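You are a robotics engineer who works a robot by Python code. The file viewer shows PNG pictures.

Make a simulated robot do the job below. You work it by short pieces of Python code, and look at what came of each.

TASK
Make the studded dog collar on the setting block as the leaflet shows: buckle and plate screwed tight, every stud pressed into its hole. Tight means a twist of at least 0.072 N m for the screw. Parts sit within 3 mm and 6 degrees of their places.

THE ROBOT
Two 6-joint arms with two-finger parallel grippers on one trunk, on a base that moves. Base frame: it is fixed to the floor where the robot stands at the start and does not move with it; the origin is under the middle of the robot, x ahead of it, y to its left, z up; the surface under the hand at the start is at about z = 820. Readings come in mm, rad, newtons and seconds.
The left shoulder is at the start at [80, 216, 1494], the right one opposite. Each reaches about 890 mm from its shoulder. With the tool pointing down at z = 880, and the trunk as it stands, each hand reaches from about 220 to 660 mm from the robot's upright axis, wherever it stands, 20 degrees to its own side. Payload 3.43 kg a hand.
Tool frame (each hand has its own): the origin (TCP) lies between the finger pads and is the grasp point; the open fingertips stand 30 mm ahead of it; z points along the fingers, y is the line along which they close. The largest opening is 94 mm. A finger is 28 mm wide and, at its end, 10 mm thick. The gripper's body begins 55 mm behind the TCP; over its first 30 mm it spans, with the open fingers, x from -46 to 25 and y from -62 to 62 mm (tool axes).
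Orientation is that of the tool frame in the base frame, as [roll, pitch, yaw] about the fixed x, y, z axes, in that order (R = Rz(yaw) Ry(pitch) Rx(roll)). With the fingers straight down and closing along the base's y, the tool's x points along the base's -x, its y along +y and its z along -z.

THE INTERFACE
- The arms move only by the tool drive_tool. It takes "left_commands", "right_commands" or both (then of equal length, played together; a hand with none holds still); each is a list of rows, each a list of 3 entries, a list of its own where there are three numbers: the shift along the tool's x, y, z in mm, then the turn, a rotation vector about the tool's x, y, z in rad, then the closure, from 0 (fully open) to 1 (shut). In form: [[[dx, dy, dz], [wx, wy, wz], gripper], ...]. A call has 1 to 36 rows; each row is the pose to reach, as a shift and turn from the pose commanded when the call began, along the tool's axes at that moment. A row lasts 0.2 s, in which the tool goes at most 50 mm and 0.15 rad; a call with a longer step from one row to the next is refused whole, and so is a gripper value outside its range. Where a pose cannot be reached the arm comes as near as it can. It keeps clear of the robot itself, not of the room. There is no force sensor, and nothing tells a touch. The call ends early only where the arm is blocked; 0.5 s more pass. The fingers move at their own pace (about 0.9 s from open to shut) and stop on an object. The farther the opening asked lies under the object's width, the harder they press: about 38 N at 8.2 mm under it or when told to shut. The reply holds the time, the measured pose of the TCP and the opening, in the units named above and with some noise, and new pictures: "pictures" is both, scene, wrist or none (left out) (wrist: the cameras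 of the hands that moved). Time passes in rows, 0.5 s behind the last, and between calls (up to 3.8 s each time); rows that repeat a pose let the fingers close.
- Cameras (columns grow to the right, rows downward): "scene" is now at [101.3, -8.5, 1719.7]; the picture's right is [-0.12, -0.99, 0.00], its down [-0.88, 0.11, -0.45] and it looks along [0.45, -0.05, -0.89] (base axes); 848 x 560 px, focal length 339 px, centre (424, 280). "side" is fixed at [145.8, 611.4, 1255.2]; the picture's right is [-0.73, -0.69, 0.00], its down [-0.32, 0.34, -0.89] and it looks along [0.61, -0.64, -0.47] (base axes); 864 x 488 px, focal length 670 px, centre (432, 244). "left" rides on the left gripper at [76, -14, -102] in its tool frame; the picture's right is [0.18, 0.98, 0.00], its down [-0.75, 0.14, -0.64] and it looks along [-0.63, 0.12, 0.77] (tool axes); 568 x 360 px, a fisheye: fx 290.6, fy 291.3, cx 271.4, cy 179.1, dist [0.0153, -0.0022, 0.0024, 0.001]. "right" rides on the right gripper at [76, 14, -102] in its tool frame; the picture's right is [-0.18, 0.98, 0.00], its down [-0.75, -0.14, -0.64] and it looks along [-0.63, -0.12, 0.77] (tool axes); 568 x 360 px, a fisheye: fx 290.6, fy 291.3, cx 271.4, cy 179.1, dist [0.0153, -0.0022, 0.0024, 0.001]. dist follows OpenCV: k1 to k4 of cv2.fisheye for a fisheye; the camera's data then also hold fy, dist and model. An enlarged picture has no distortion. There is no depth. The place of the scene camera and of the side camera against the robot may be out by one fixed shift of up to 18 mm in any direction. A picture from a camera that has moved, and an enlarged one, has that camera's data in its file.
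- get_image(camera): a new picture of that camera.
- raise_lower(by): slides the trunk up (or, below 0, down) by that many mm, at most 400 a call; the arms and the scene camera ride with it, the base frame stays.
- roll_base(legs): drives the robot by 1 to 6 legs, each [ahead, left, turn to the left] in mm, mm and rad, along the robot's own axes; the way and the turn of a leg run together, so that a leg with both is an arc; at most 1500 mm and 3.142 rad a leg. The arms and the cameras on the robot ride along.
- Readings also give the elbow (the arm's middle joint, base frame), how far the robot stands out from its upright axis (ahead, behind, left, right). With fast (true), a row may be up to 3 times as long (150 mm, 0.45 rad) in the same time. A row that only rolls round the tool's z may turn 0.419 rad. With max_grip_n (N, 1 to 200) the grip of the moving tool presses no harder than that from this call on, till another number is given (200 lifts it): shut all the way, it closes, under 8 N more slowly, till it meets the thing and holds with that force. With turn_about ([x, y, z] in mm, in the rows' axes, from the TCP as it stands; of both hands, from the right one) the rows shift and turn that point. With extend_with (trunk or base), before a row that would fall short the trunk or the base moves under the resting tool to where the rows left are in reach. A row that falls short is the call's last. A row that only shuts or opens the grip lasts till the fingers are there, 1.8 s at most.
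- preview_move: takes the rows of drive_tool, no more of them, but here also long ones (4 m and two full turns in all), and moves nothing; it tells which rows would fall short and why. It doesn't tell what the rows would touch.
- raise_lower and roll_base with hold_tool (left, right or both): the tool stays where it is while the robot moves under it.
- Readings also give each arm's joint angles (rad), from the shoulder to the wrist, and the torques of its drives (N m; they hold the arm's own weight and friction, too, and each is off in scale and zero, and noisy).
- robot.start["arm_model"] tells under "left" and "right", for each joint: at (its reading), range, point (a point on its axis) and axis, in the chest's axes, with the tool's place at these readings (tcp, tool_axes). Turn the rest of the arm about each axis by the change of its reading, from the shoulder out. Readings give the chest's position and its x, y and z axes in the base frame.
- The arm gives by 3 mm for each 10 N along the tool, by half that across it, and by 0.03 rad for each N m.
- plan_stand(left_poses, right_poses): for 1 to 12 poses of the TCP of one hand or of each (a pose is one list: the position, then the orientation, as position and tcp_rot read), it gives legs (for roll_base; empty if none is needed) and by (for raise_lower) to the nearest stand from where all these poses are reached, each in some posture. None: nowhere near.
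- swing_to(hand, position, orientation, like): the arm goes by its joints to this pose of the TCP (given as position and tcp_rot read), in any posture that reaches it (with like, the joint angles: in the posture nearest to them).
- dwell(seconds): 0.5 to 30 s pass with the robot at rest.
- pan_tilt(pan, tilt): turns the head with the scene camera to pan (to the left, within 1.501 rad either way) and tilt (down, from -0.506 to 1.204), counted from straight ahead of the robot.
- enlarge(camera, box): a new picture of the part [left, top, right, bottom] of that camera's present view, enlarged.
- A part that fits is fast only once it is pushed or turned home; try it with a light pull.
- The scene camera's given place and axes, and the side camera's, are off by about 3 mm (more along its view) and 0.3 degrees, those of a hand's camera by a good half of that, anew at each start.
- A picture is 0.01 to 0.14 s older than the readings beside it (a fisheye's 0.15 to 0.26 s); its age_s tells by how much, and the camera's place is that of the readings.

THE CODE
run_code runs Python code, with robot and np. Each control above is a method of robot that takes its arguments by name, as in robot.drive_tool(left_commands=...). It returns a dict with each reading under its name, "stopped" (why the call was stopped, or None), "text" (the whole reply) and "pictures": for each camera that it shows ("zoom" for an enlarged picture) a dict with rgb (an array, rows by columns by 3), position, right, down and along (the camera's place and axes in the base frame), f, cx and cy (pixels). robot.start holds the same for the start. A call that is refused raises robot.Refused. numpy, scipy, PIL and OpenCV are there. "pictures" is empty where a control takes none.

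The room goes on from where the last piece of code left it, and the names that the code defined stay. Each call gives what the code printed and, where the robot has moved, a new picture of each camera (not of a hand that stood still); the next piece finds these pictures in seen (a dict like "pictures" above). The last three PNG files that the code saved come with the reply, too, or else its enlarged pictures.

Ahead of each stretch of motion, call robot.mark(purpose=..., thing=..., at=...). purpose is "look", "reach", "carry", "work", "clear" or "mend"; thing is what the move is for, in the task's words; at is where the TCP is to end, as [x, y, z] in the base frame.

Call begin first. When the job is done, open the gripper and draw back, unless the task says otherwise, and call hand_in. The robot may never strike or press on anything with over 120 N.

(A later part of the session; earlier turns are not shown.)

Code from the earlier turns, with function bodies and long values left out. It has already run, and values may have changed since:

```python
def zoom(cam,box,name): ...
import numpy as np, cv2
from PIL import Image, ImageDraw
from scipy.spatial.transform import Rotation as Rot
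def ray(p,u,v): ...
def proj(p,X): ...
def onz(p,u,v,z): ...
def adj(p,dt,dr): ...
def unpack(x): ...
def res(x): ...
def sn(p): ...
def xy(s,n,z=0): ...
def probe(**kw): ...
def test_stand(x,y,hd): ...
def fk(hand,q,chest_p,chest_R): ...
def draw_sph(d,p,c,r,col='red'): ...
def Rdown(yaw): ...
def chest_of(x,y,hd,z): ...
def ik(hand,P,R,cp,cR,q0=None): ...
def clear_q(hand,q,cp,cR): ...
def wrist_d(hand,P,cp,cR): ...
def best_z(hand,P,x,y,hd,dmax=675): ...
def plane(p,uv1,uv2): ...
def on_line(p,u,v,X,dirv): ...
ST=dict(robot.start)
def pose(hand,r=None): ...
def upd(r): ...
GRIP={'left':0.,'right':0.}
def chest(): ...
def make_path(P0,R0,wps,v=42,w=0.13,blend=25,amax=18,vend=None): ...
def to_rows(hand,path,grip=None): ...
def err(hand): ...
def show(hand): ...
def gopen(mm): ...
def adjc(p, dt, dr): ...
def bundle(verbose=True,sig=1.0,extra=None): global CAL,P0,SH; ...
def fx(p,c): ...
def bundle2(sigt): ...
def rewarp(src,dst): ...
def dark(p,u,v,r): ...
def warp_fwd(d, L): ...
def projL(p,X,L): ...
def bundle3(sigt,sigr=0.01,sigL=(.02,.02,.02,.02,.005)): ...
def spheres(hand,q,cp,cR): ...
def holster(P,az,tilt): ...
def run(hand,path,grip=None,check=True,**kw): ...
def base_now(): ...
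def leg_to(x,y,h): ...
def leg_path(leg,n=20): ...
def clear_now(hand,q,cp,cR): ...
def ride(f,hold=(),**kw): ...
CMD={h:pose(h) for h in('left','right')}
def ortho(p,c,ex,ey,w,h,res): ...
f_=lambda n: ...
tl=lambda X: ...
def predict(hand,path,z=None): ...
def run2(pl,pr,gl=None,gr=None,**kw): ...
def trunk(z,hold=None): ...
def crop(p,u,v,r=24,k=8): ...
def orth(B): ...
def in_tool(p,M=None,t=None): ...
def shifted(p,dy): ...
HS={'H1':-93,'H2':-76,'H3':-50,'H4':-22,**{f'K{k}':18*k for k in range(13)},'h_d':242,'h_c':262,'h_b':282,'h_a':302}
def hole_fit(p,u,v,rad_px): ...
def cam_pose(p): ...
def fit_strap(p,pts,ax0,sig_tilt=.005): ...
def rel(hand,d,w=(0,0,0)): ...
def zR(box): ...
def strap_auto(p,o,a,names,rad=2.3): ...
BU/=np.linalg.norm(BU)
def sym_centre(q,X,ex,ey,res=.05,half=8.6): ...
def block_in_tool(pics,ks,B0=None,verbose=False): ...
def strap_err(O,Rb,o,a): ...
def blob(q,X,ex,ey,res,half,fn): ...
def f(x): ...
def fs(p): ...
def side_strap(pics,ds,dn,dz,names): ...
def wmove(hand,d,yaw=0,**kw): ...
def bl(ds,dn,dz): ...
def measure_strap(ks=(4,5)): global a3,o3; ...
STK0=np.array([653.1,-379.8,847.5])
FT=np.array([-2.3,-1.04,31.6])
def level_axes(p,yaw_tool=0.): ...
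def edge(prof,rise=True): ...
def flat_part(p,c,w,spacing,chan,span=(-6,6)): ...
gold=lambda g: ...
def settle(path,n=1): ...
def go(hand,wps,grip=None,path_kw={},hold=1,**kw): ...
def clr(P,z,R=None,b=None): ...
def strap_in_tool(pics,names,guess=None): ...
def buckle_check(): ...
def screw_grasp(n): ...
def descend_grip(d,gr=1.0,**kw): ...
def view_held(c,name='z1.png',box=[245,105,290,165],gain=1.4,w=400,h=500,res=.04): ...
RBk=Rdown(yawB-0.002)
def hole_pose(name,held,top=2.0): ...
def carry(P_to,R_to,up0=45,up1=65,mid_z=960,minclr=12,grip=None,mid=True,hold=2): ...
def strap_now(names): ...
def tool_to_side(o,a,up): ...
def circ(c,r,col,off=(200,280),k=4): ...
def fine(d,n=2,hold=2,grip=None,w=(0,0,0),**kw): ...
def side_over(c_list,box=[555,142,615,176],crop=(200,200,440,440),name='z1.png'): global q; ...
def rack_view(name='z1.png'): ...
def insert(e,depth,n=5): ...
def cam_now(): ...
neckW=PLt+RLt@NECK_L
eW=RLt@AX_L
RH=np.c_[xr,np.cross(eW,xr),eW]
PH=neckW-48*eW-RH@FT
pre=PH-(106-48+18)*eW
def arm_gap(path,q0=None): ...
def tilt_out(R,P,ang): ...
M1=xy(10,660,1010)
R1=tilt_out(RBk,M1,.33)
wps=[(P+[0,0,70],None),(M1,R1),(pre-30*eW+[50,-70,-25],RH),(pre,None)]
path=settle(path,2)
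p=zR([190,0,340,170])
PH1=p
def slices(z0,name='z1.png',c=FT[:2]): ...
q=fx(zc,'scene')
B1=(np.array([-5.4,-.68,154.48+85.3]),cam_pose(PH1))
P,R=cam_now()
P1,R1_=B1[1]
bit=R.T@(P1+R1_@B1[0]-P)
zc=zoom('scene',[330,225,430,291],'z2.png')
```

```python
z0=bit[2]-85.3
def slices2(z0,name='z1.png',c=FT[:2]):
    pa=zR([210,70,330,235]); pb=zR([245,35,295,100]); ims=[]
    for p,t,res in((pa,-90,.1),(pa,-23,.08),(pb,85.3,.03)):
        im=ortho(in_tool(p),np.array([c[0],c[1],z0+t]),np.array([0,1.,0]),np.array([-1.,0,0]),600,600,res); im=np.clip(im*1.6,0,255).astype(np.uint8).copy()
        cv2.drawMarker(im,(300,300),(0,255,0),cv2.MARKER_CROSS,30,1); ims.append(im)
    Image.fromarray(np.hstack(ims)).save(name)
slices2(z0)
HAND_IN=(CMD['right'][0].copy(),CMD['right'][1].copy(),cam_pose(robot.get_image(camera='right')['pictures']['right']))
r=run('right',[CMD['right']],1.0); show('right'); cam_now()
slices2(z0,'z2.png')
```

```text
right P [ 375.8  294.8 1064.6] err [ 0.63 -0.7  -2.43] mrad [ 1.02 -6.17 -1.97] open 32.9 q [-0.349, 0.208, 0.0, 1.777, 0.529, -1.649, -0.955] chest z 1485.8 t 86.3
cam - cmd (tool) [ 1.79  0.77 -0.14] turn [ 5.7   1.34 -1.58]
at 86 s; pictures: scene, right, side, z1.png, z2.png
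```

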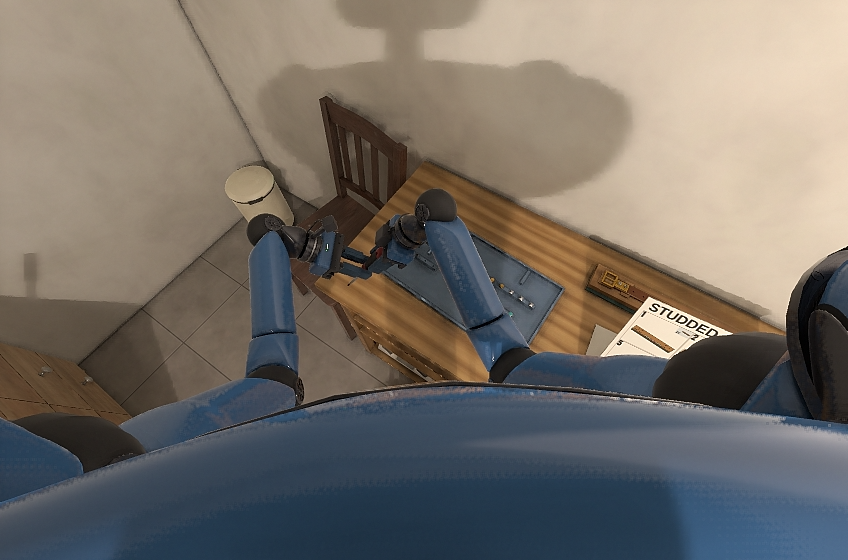

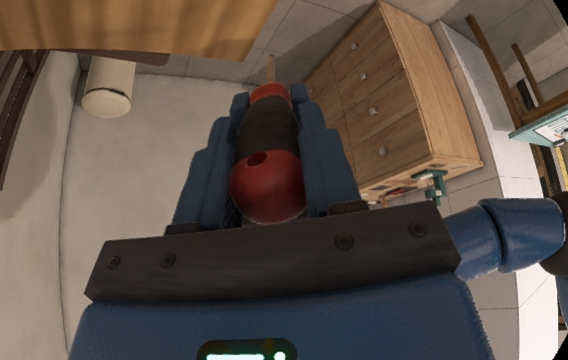

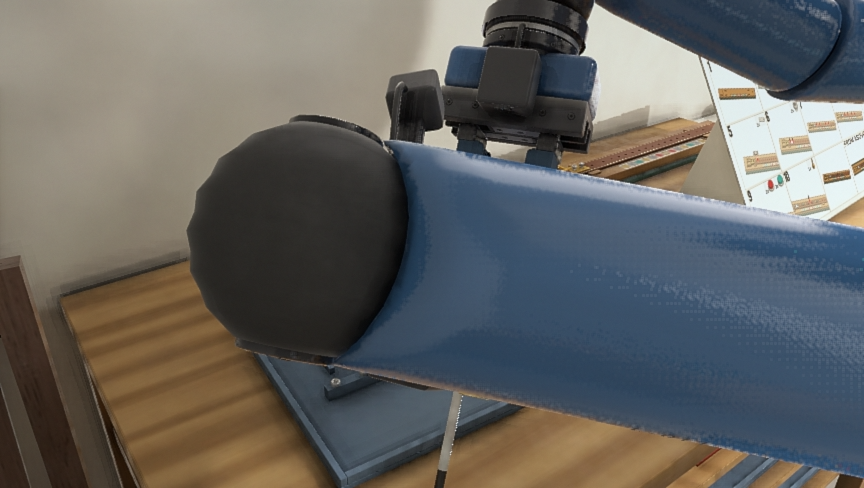

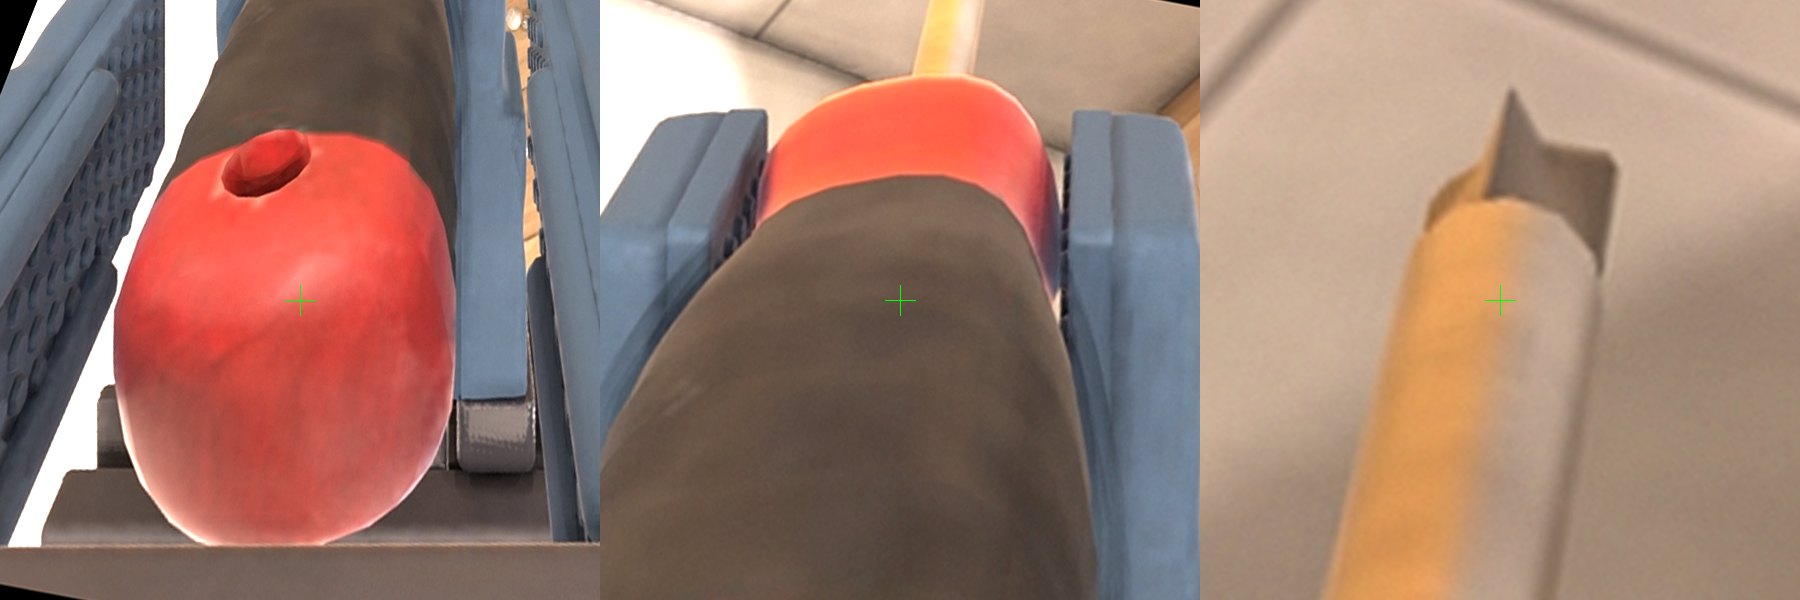

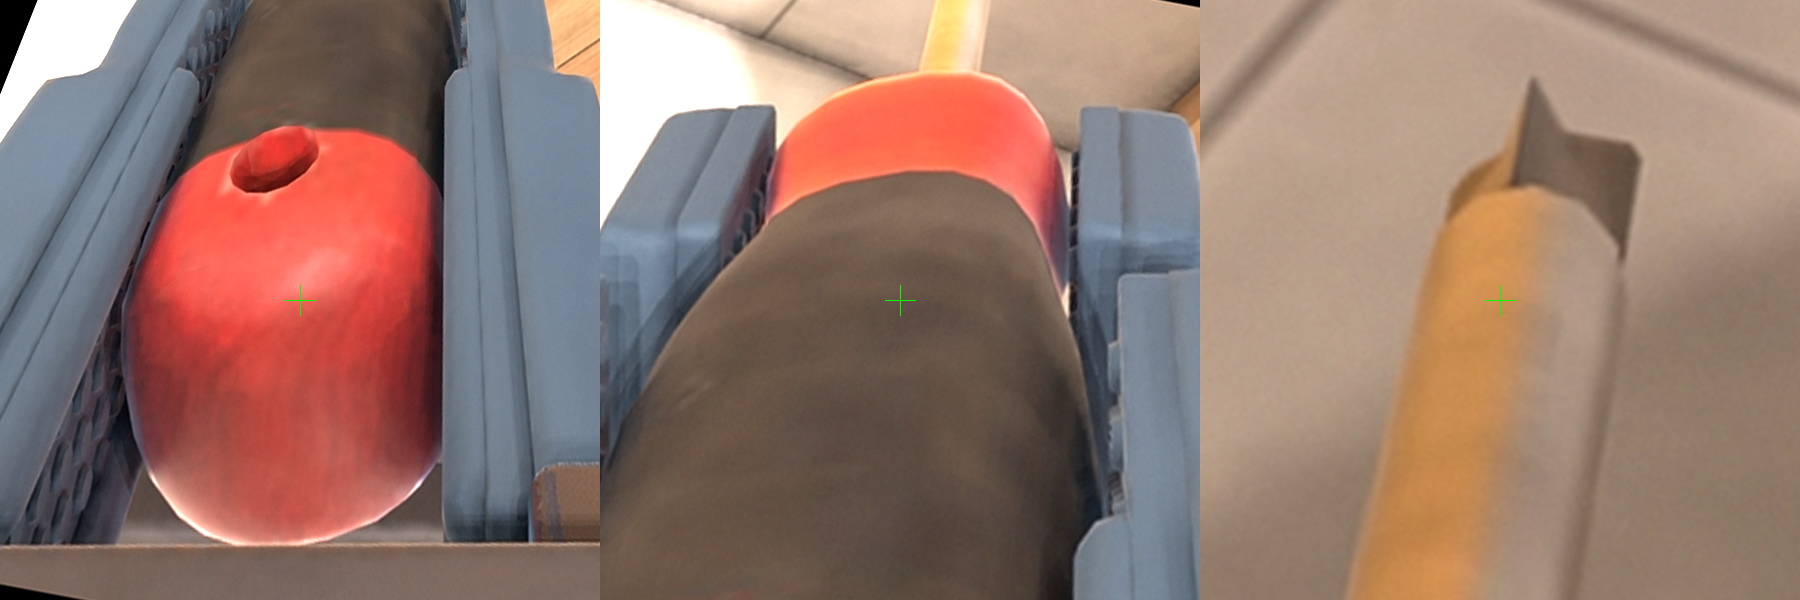

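```python
HAND_IN=(CMD['right'][0].copy(),CMD['right'][1].copy())
robot.mark(purpose='clear',thing='screwdriver',at=list(CMD['left'][0]))
r=run('left',[CMD['left']],gopen(50)); print(ST['left_opening'],ST['right_opening'])
slices2(z0,'z1.png')
TIP=np.array([-1.65,-.05,z0+102])
RD=RBk@Rot.from_euler('z',np.radians(13)).as_matrix()
def head_top(name,proud=3.35): return STK0+HS[name]*BU+[-.4,.4,2.0+proud+4.0]
PD=head_top('H1')-RD@TIP; print(PD)
P=CMD['right'][0]; M2=xy(10,650,1075); R2=tilt_out(RD,M2,.3)
wps=[(P+RH@[45,0,-25],None),(M2,R2),(PD+[0,0,35],RD),(PD+[0,0,9],None)]
path=make_path(*CMD['right'],wps,blend=30,amax=14,vend=6); print(arm_gap(path)); print([round((P_+R_@TIP)[2]) for P_,R_ in path])
print(robot.preview_move(right_commands=to_rows('right',path))['text'])
```

```text
50.4 32.9
[ 668.15 -289.31 1038.03]
[(-37, 277, -1.66, -0.96, 0.0), (-16, 271, -1.68, -1.0, 0.0), (15, 265, -1.73, -1.03, 0.0), (55, 260, -1.77, -1.02, 0.0), (96, 251, -1.81, -1.03, 0.0), (138, 240, -1.84, -1.04, 0.0), (180, 217, -1.86, -1.06, 0.0), (222, 188, -1.87, -1.08, 0.0), (254, 162, -1.88, -1.1, 0.0), (286, 139, -1.87, -1.11, 0.0), (319, 119, -1.85, -1.13, 0.0), (333, 104, -1.83, -1.14, 0.0), (336, 95, -1.8, -1.15, 0.0), (339, 91, -1.82, -1.21, 0.0), (344, 100, -1.87, -1.28, 0.0), (348, 91, -1.9, -1.34, 0.0), (352, 83, -1.91, -1.39, 0.0), (355, 80, -1.91, -1.43, 0.0), (356, 77, -1.88, -1.45, 0.0), (356, 74, -1.86, -1.45, 0.0), (356, 73, -1.84, -1.45, 0.0)]
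[918, 916, 912, 908, 905, 902, 900, 899, 898, 898, 898, 900, 901, 899, 896, 894, 893, 889, 880, 870, 866]
every row is in reach
at 88 s; pictures: scene, left, side, z1.png
```

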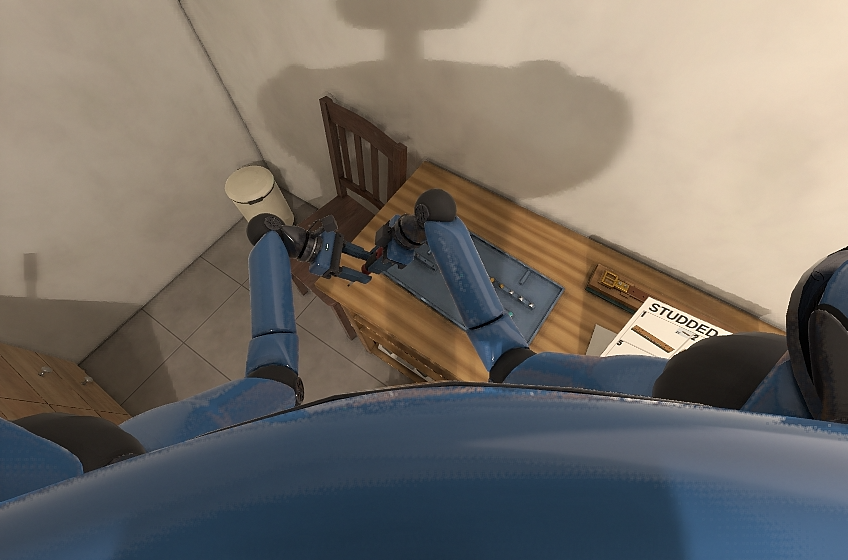

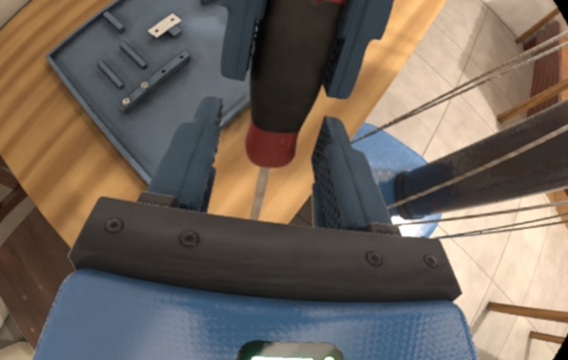

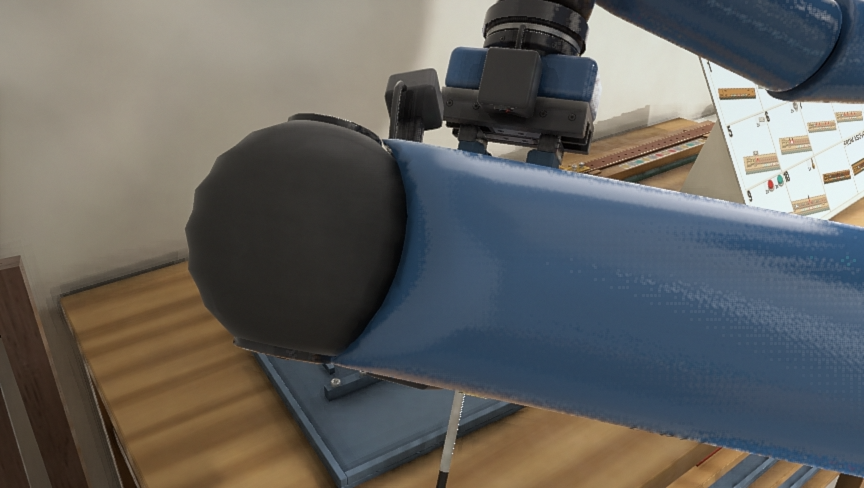

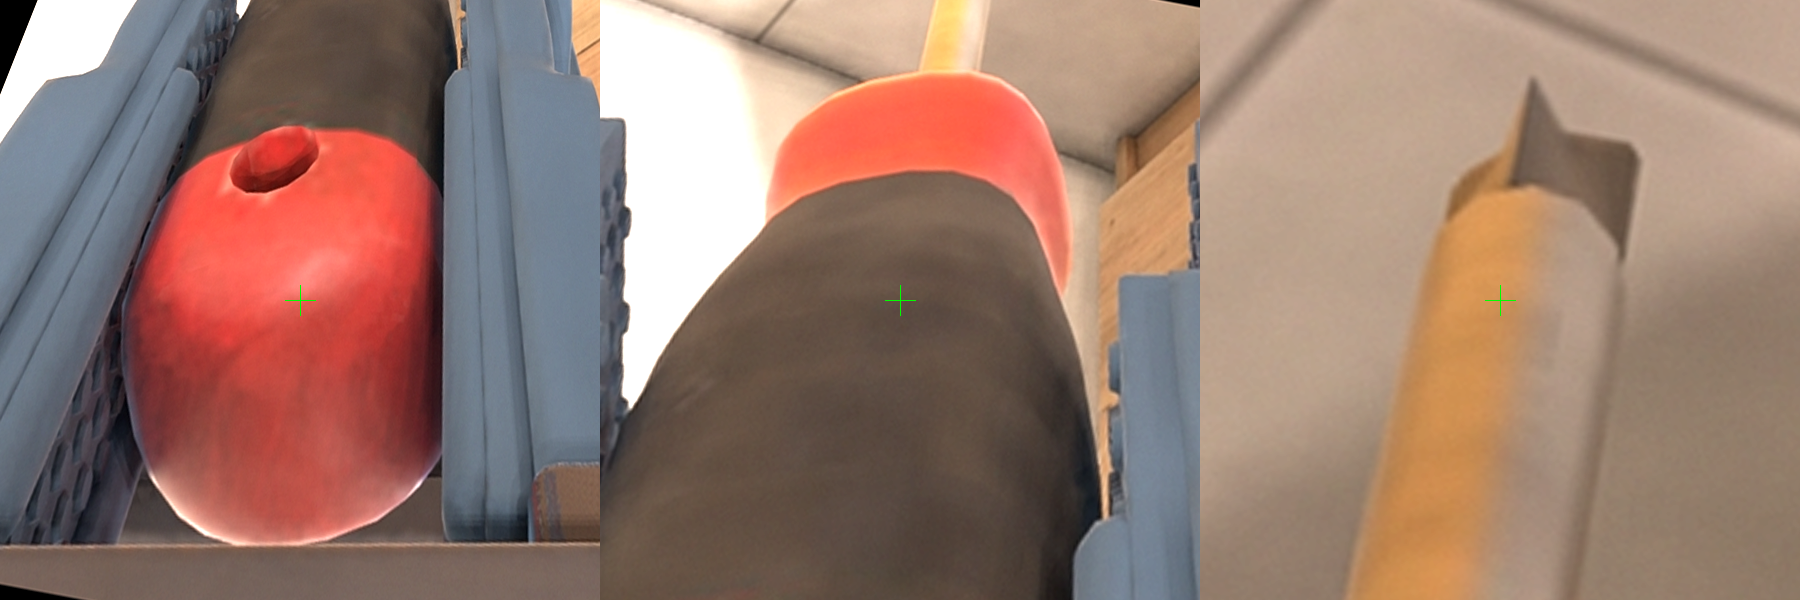

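```python
robot.mark(purpose='carry',thing='screwdriver',at=list(PD))
r=run('right',settle(path,2)); show('right'); upd(robot.dwell(seconds=.5)); P,R=cam_now()
def tipview(name='z1.png',box=[555,142,615,176],crop=(180,60,500,440),k=3,marks=()):
    zs=robot.enlarge(camera='side',box=box)['pictures']['zoom']; q=fs(zs)
    im=Image.fromarray(np.clip(zs['rgb']*1.6,0,255).astype(np.uint8)).crop(crop).resize(((crop[2]-crop[0])*k,(crop[3]-crop[1])*k),Image.BICUBIC); d=ImageDraw.Draw(im)
    for c,r,col in marks: d.line([tuple((proj(q,np.array(c)+r*np.array([np.cos(t),np.sin(t),0]))-crop[:2])*k) for t in np.linspace(0,2*np.pi,40)],fill=col)
    if name: im.save(name)
    return zs,q,im
pw=[zR([215,0,325,110]),zR([150,0,390,80])]
o,a,up=strap_in_tool(pw,['H3','H4','K0','K1']); t2w=tool_to_side(o,a,up)
H=o-93*a+9.35*up; print('head top in tool',H,'minus tip',H-TIP)
zs,q,im=tipview(marks=[(t2w(TIP),1,'lime'),(t2w(TIP-[0,0,16.7]),2.75,'lime'),(t2w(H),3.7,'cyan')])
Image.fromarray(np.hstack([pw[0]['rgb'],zR([250,25,290,75])['rgb']])).save('z2.png')
```

```text
right P [ 669.7 -289.4 1044.7] err [ 1.55 -0.09 -2.33] mrad [ 2.07 -0.24  3.13] open 32.9 q [0.812, 0.576, 0.0, 1.26, 0.003, -1.834, -1.464] chest z 1485.8 t 92.2
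cam - cmd (tool) [-0.04 -1.65  1.16] turn [-0.81 -2.47 -2.06]
holes ['H3', 'H3', 'H4', 'K0', 'K1'] rms 0.071 turn [-2.86  0.63] K0 world [ 653.49 -379.61  848.02]
head top in tool [ -1.32   0.38 188.57] minus tip [0.33 0.43 7.39]
at 93 s; pictures: scene, right, side, z1.png, z2.png
```

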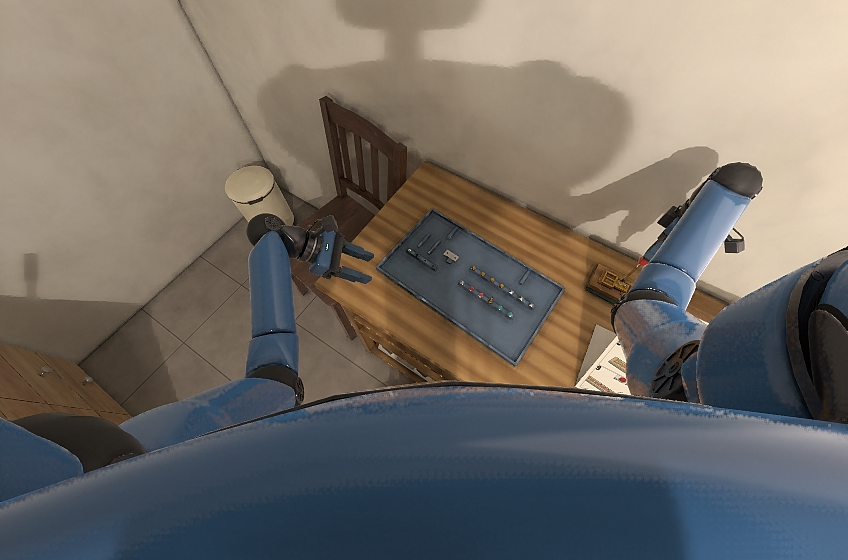

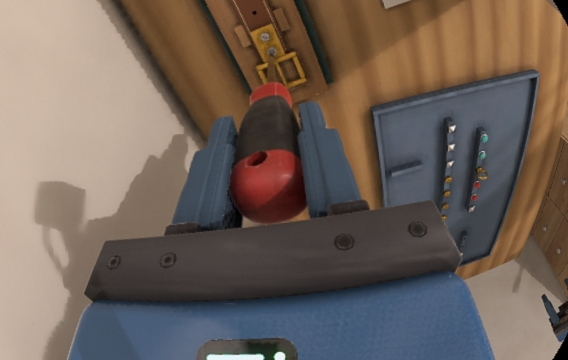

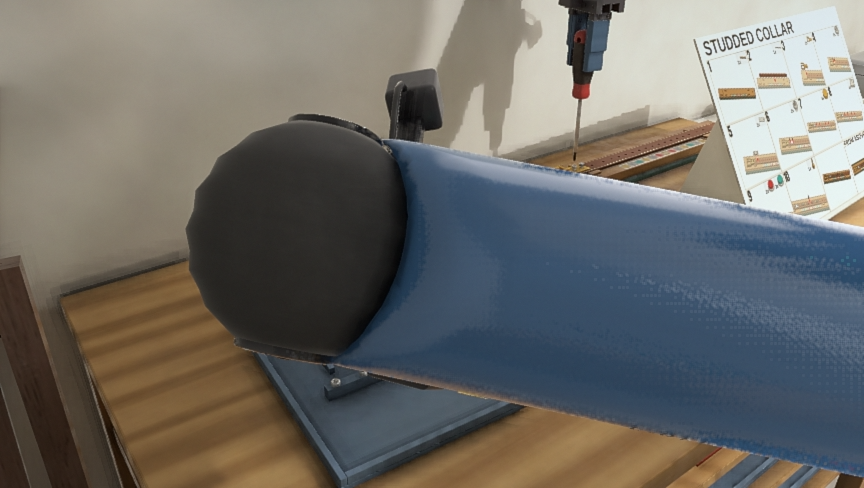

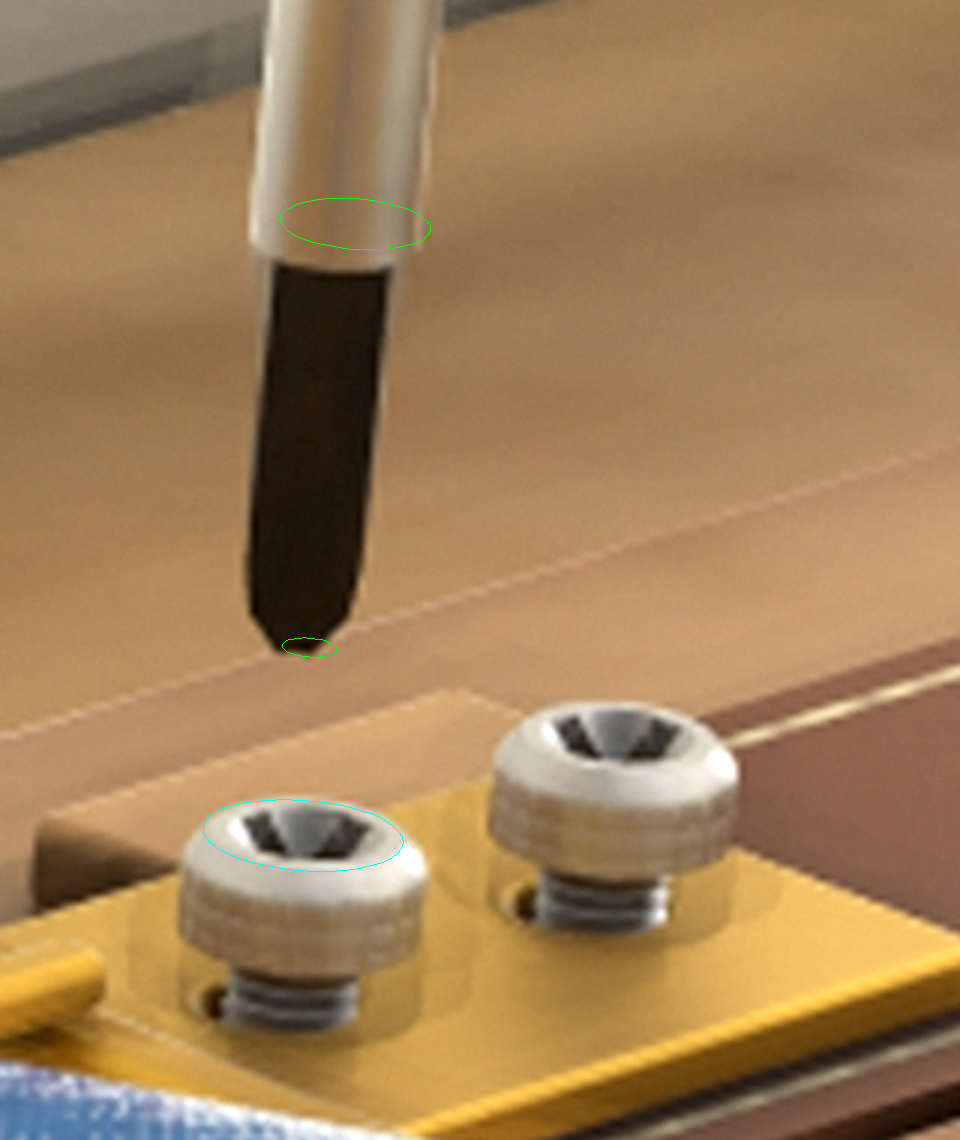

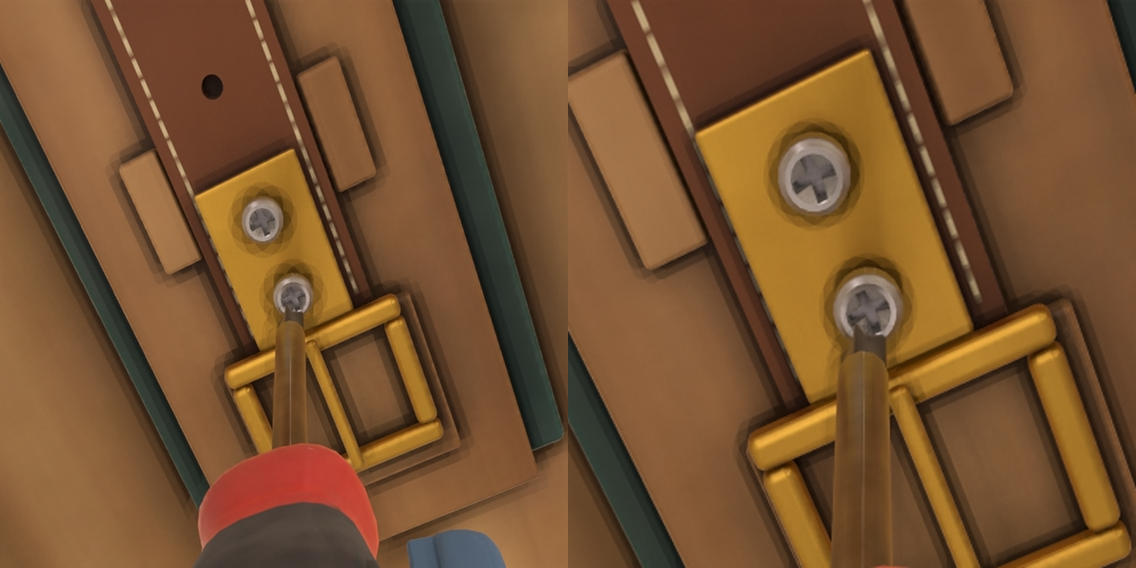

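```python
import inspect
print(ST['right_joint angles'],ST['right_joint torques'],ST["right joints allow a turn about the tool's z of"])
zs,q,im=tipview('z1.png')
p=zR([215,20,345,150]); Image.fromarray(p['rgb']).save('z2.png')
print(TIP, RD)
```

```text
[0.812, 0.576, 0.0, 1.26, 0.003, -1.834, -1.464] [0.35, 17.7, 1.76, 8.47, -0.1, -0.13, -0.06] [4.363, -1.396]
[ -1.65  -0.05 181.18] [[-0.39 -0.92 -0.  ]
 [-0.92  0.39  0.  ]
 [ 0.    0.   -1.  ]]
at 93 s; pictures: z1.png, z2.png
```

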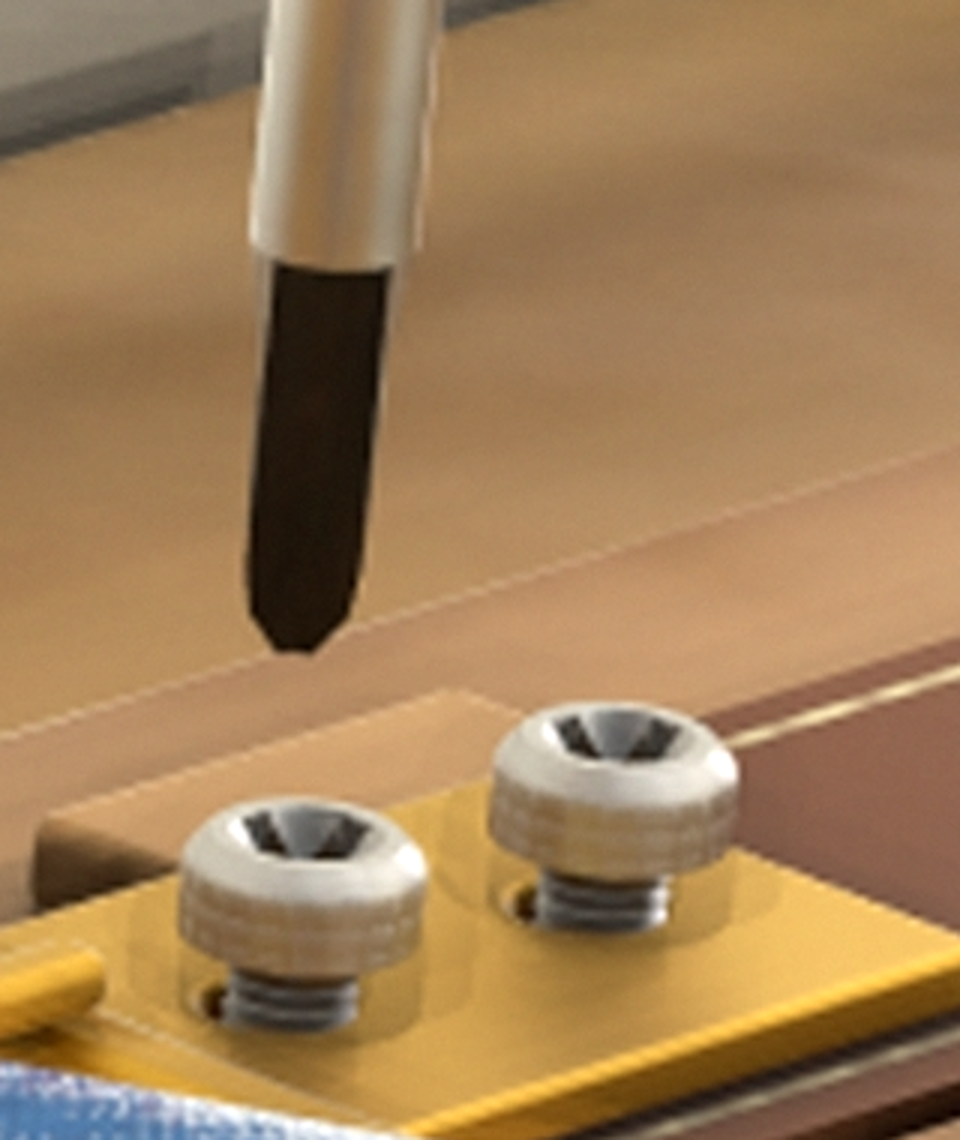

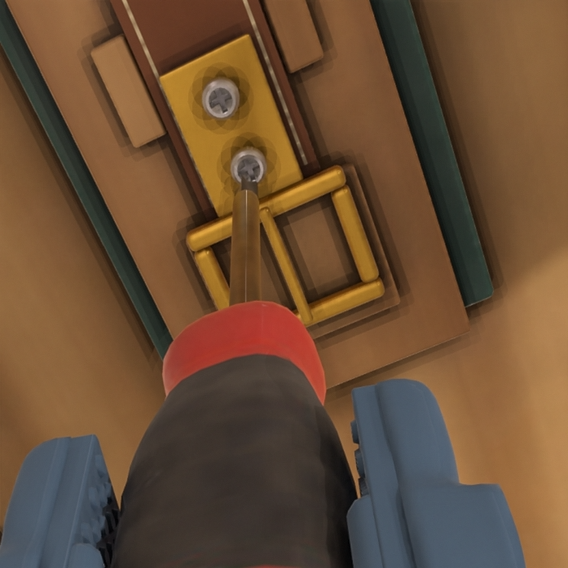

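```python
robot.mark(purpose="work",thing="buckle screw",at=[float(x) for x in CMD['right'][0]+[0,0,-12.5]])
insert([0.3,0.6],12.5,n=4)
zs,q,im=tipview('z1.png')
```

```text
right P [ 668.7 -290.6 1034.1] err [ 1.22 -1.25 -0.43] mrad [ 1.22 -2.25  3.13] open 32.7 q [0.813, 0.571, 0.0, 1.234, 0.002, -1.803, -1.466] chest z 1485.6 t 93.8
[-0.02, 15.04, 1.63, 7.26, -0.1, -0.03, -0.03]
at 94 s; pictures: scene, right, side, z1.png
```

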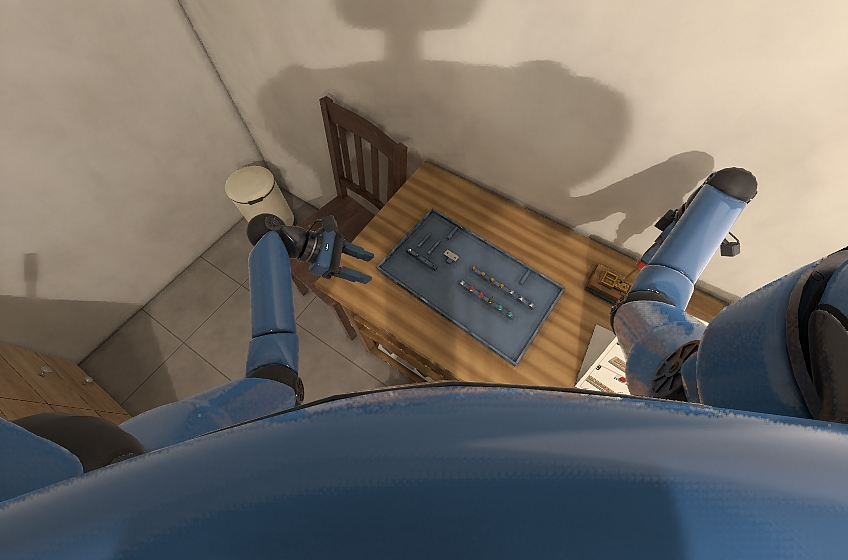

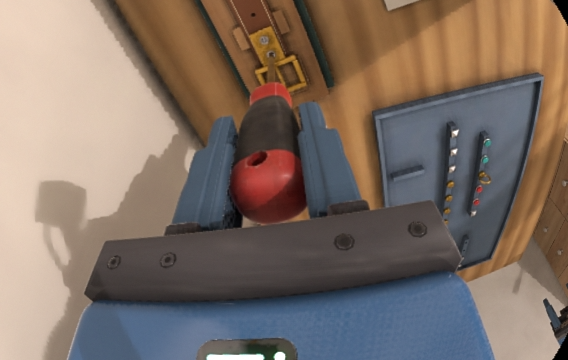

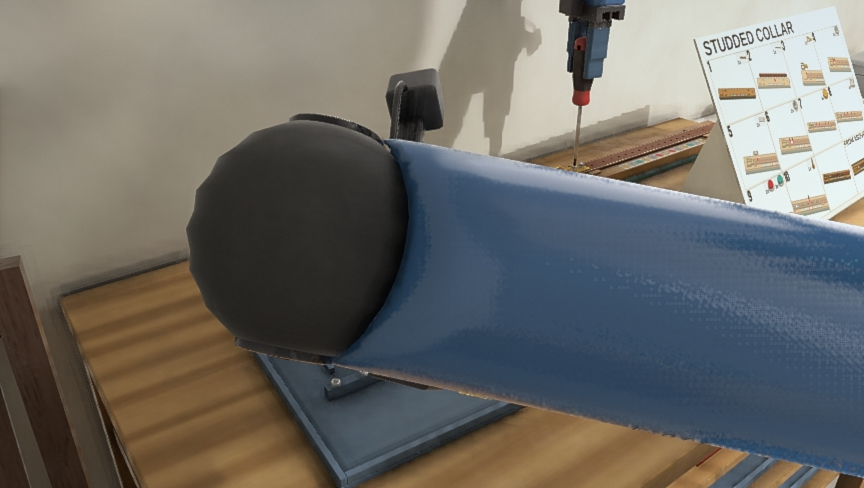

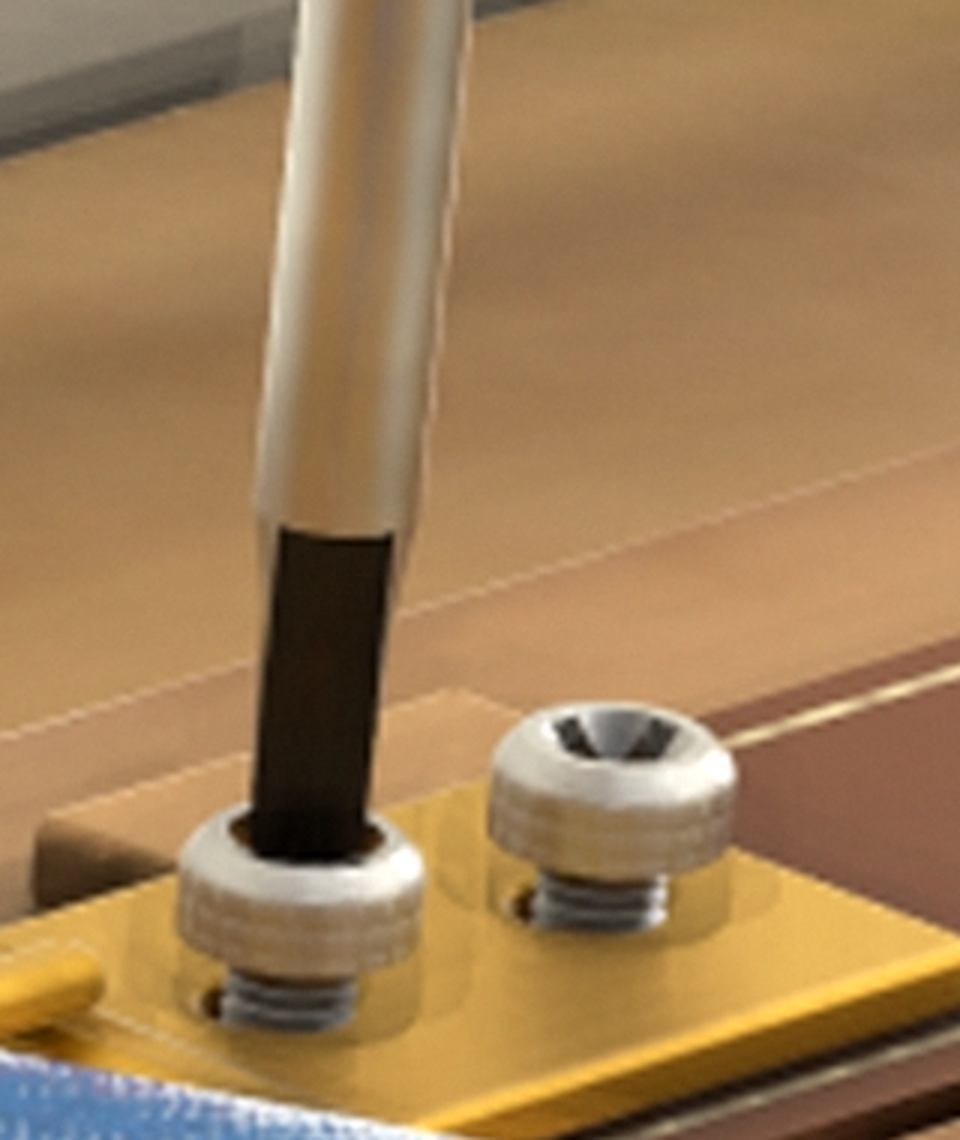

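```python
p=seen['scene']
z=zoom('scene',[200,100,460,280],'z1.png')
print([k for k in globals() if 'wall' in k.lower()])
print(sn(CMD['right'][0]))
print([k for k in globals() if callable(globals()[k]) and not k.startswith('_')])
```

```text
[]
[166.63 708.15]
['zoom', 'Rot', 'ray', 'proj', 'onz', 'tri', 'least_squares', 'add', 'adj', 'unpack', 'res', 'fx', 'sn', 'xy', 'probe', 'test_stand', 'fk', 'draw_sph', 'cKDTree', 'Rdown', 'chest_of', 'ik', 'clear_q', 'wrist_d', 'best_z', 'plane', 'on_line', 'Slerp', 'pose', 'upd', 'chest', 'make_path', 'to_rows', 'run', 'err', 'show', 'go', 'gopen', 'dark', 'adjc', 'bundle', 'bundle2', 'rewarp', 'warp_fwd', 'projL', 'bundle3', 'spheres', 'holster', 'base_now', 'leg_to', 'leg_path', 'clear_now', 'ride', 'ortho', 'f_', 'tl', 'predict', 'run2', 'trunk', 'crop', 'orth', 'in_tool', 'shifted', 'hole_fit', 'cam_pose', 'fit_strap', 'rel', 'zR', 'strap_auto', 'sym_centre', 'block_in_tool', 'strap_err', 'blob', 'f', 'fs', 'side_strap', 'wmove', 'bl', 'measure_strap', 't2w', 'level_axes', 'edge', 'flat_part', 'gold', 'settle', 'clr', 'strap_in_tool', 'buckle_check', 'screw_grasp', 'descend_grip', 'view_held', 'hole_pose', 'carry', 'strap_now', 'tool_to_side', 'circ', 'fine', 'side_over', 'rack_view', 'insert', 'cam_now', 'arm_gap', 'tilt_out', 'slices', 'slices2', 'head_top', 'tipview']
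at 94 s; pictures: z1.png
```

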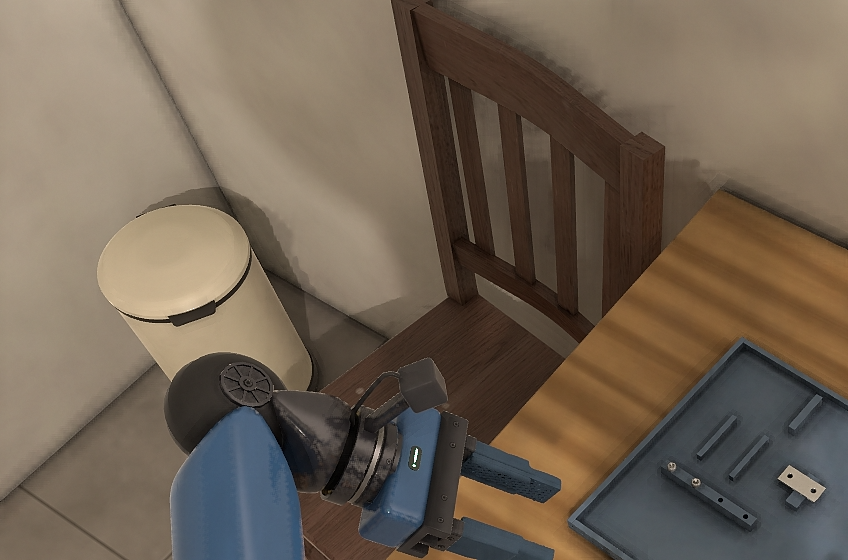

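```python
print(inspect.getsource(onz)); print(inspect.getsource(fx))
zz=fx(z,'scene') if False else z
for uv in [(290,286),(385,338),(30,478),(150,368)]:
    X=onz(zz,uv,0); print('floor',X,sn(X))
for uv in [(722,192),(846,247)]:
    X=onz(zz,uv,820); print('table',X,sn(X))
```

```text
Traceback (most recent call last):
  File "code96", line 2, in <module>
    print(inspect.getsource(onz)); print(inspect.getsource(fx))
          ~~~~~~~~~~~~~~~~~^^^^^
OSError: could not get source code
at 94 s; pictures: none, as the robot has not moved
```

```python
def bp(p,uv,zv):
    d=np.array(p['along'])+np.array(p['right'])*(uv[0]-p['cx'])/p['f']+np.array(p['down'])*(uv[1]-p['cy'])/p['f']
    o_=np.array(p['position']); return o_+d*(zv-o_[2])/d[2]
for uv in [(290,286),(385,338),(30,478),(150,368)]:
    X=bp(z,uv,0); print('floor',X,sn(X))
for uv in [(722,192),(846,247)]:
    X=bp(z,uv,820); print('table',X,sn(X))
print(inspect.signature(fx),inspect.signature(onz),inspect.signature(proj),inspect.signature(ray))
```

```text
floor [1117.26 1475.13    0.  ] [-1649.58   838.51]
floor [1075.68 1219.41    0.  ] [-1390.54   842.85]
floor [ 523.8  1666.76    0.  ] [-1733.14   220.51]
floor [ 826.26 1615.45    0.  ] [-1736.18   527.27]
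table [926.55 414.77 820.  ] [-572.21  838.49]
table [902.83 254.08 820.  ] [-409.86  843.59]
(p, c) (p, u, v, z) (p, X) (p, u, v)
at 94 s; pictures: none, as the robot has not moved
```

```python
def raw(rows_,hand='right',**kw):
    """rows_: list of (shift, roll about z) from the commanded pose"""
    rows=[[[float(x) for x in d],[0.,0.,float(a)],float(GRIP[hand])] for d,a in rows_]
    t=robot.preview_move(**{hand+'_commands':rows})['text']
    if 'every row is in reach' not in t: raise RuntimeError(t)
    r=upd(robot.drive_tool(**{hand+'_commands':rows},**kw))
    d,a=rows_[-1]; CMD[hand]=rel(hand,d,(0,0,a))
    if r['stopped'] or 'short' in r['text']: print(r['text']); raise RuntimeError('stopped')
    show(hand); print(ST[hand+'_joint torques']); return r
def angs(total,vmax=.41,a0=.15):
    n=1
    while True:
        k=np.arange(n); v=np.minimum(np.minimum(a0*(k+1),a0*(n-k)),vmax)
        if v.sum()>=abs(total): break
        n+=1
    return np.cumsum(v)*total/v.sum()
A=angs(4.19); print(A)
rows=[((0,0,2.5),a) for a in A]+[((0,0,2.5),A[-1])]
r=raw(rows)
zs,q,im=tipview('z1.png')
```

```text
[0.14 0.41 0.79 1.16 1.53 1.91 2.28 2.66 3.03 3.4  3.78 4.05 4.19]
right P [ 666.6 -289.6 1033.2] err [-0.88 -0.25  1.17] mrad [ 5.04 -3.42  0.95] open 32.7 q [0.813, 0.564, 0.0, 1.246, 0.007, -1.808, 2.726] chest z 1485.5 t 96.8
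[0.07, 16.05, 1.72, 6.59, -0.14, 0.14, -0.05]
at 97 s; pictures: scene, right, side, z1.png
```

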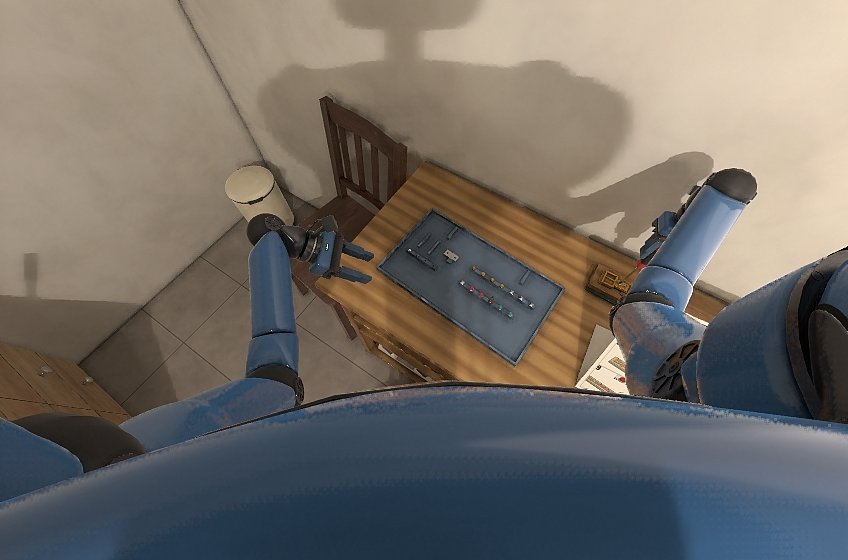

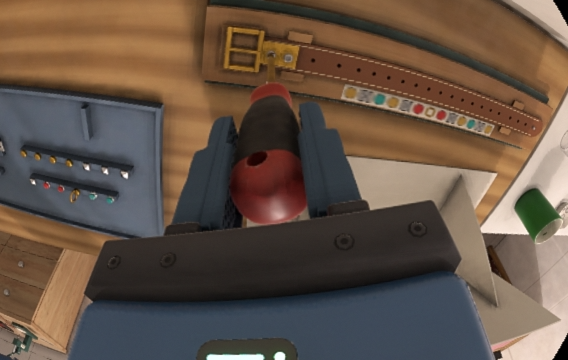

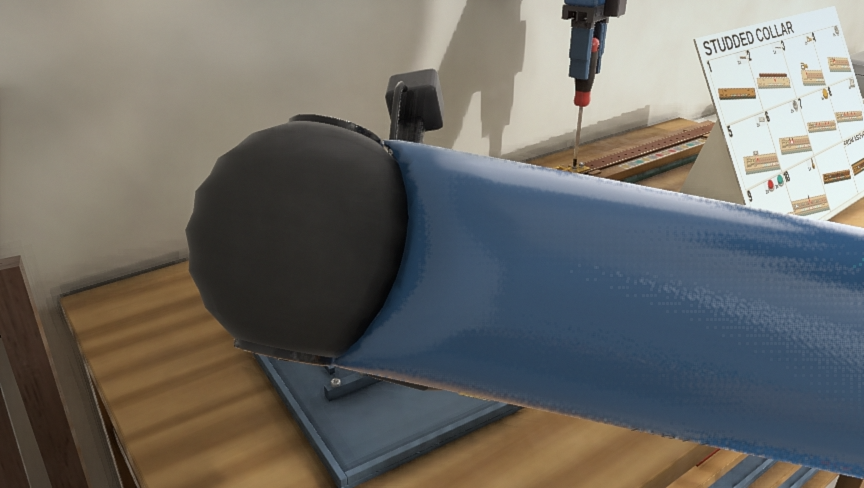

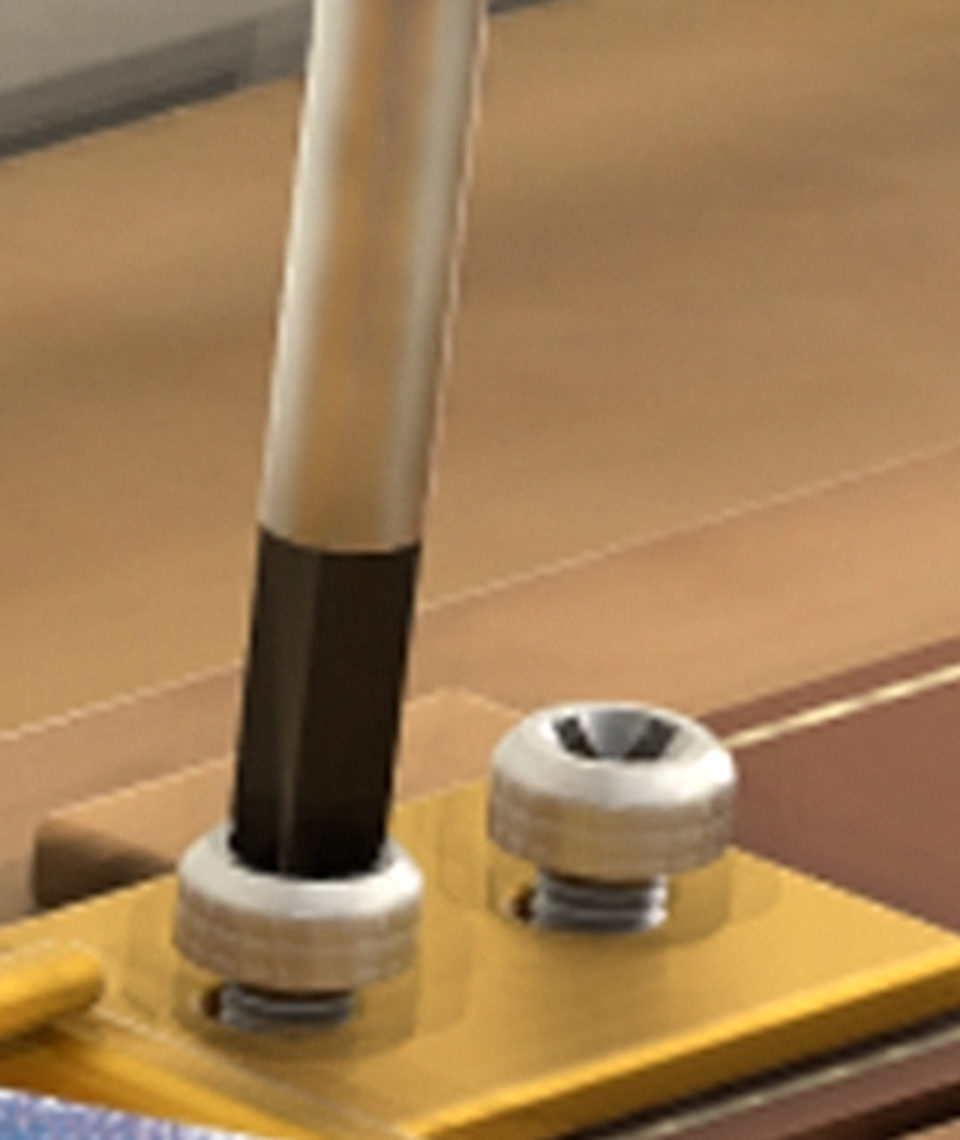

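```python
def regrip_rows(back=4.712+.05,lift=9.,down=.7,dxy=(0,0)):
    A=angs(-back); dx,dy=dxy
    rows=[((0,0,-lift*.6),0),((0,0,-lift),0)]+[((0,0,-lift),a) for a in A]
    rows+=[((dx,dy,-lift*.45),A[-1]),((dx,dy,down),A[-1])]
    return rows
rows=regrip_rows(); print(len(rows))
r=raw(rows+[rows[-1]])
zs,q,im=tipview('z1.png')
```

```text
18
right P [ 666.7 -289.7 1033.2] err [-0.78 -0.35  1.87] mrad [ 2.26 -7.32  1.12] open 32.7 q [0.813, 0.562, 0.0, 1.246, 0.003, -1.803, -2.037] chest z 1485.6 t 100.8
[0.25, 14.35, 1.64, 6.61, -0.17, -0.21, -0.03]
at 101 s; pictures: scene, right, side, z1.png
```

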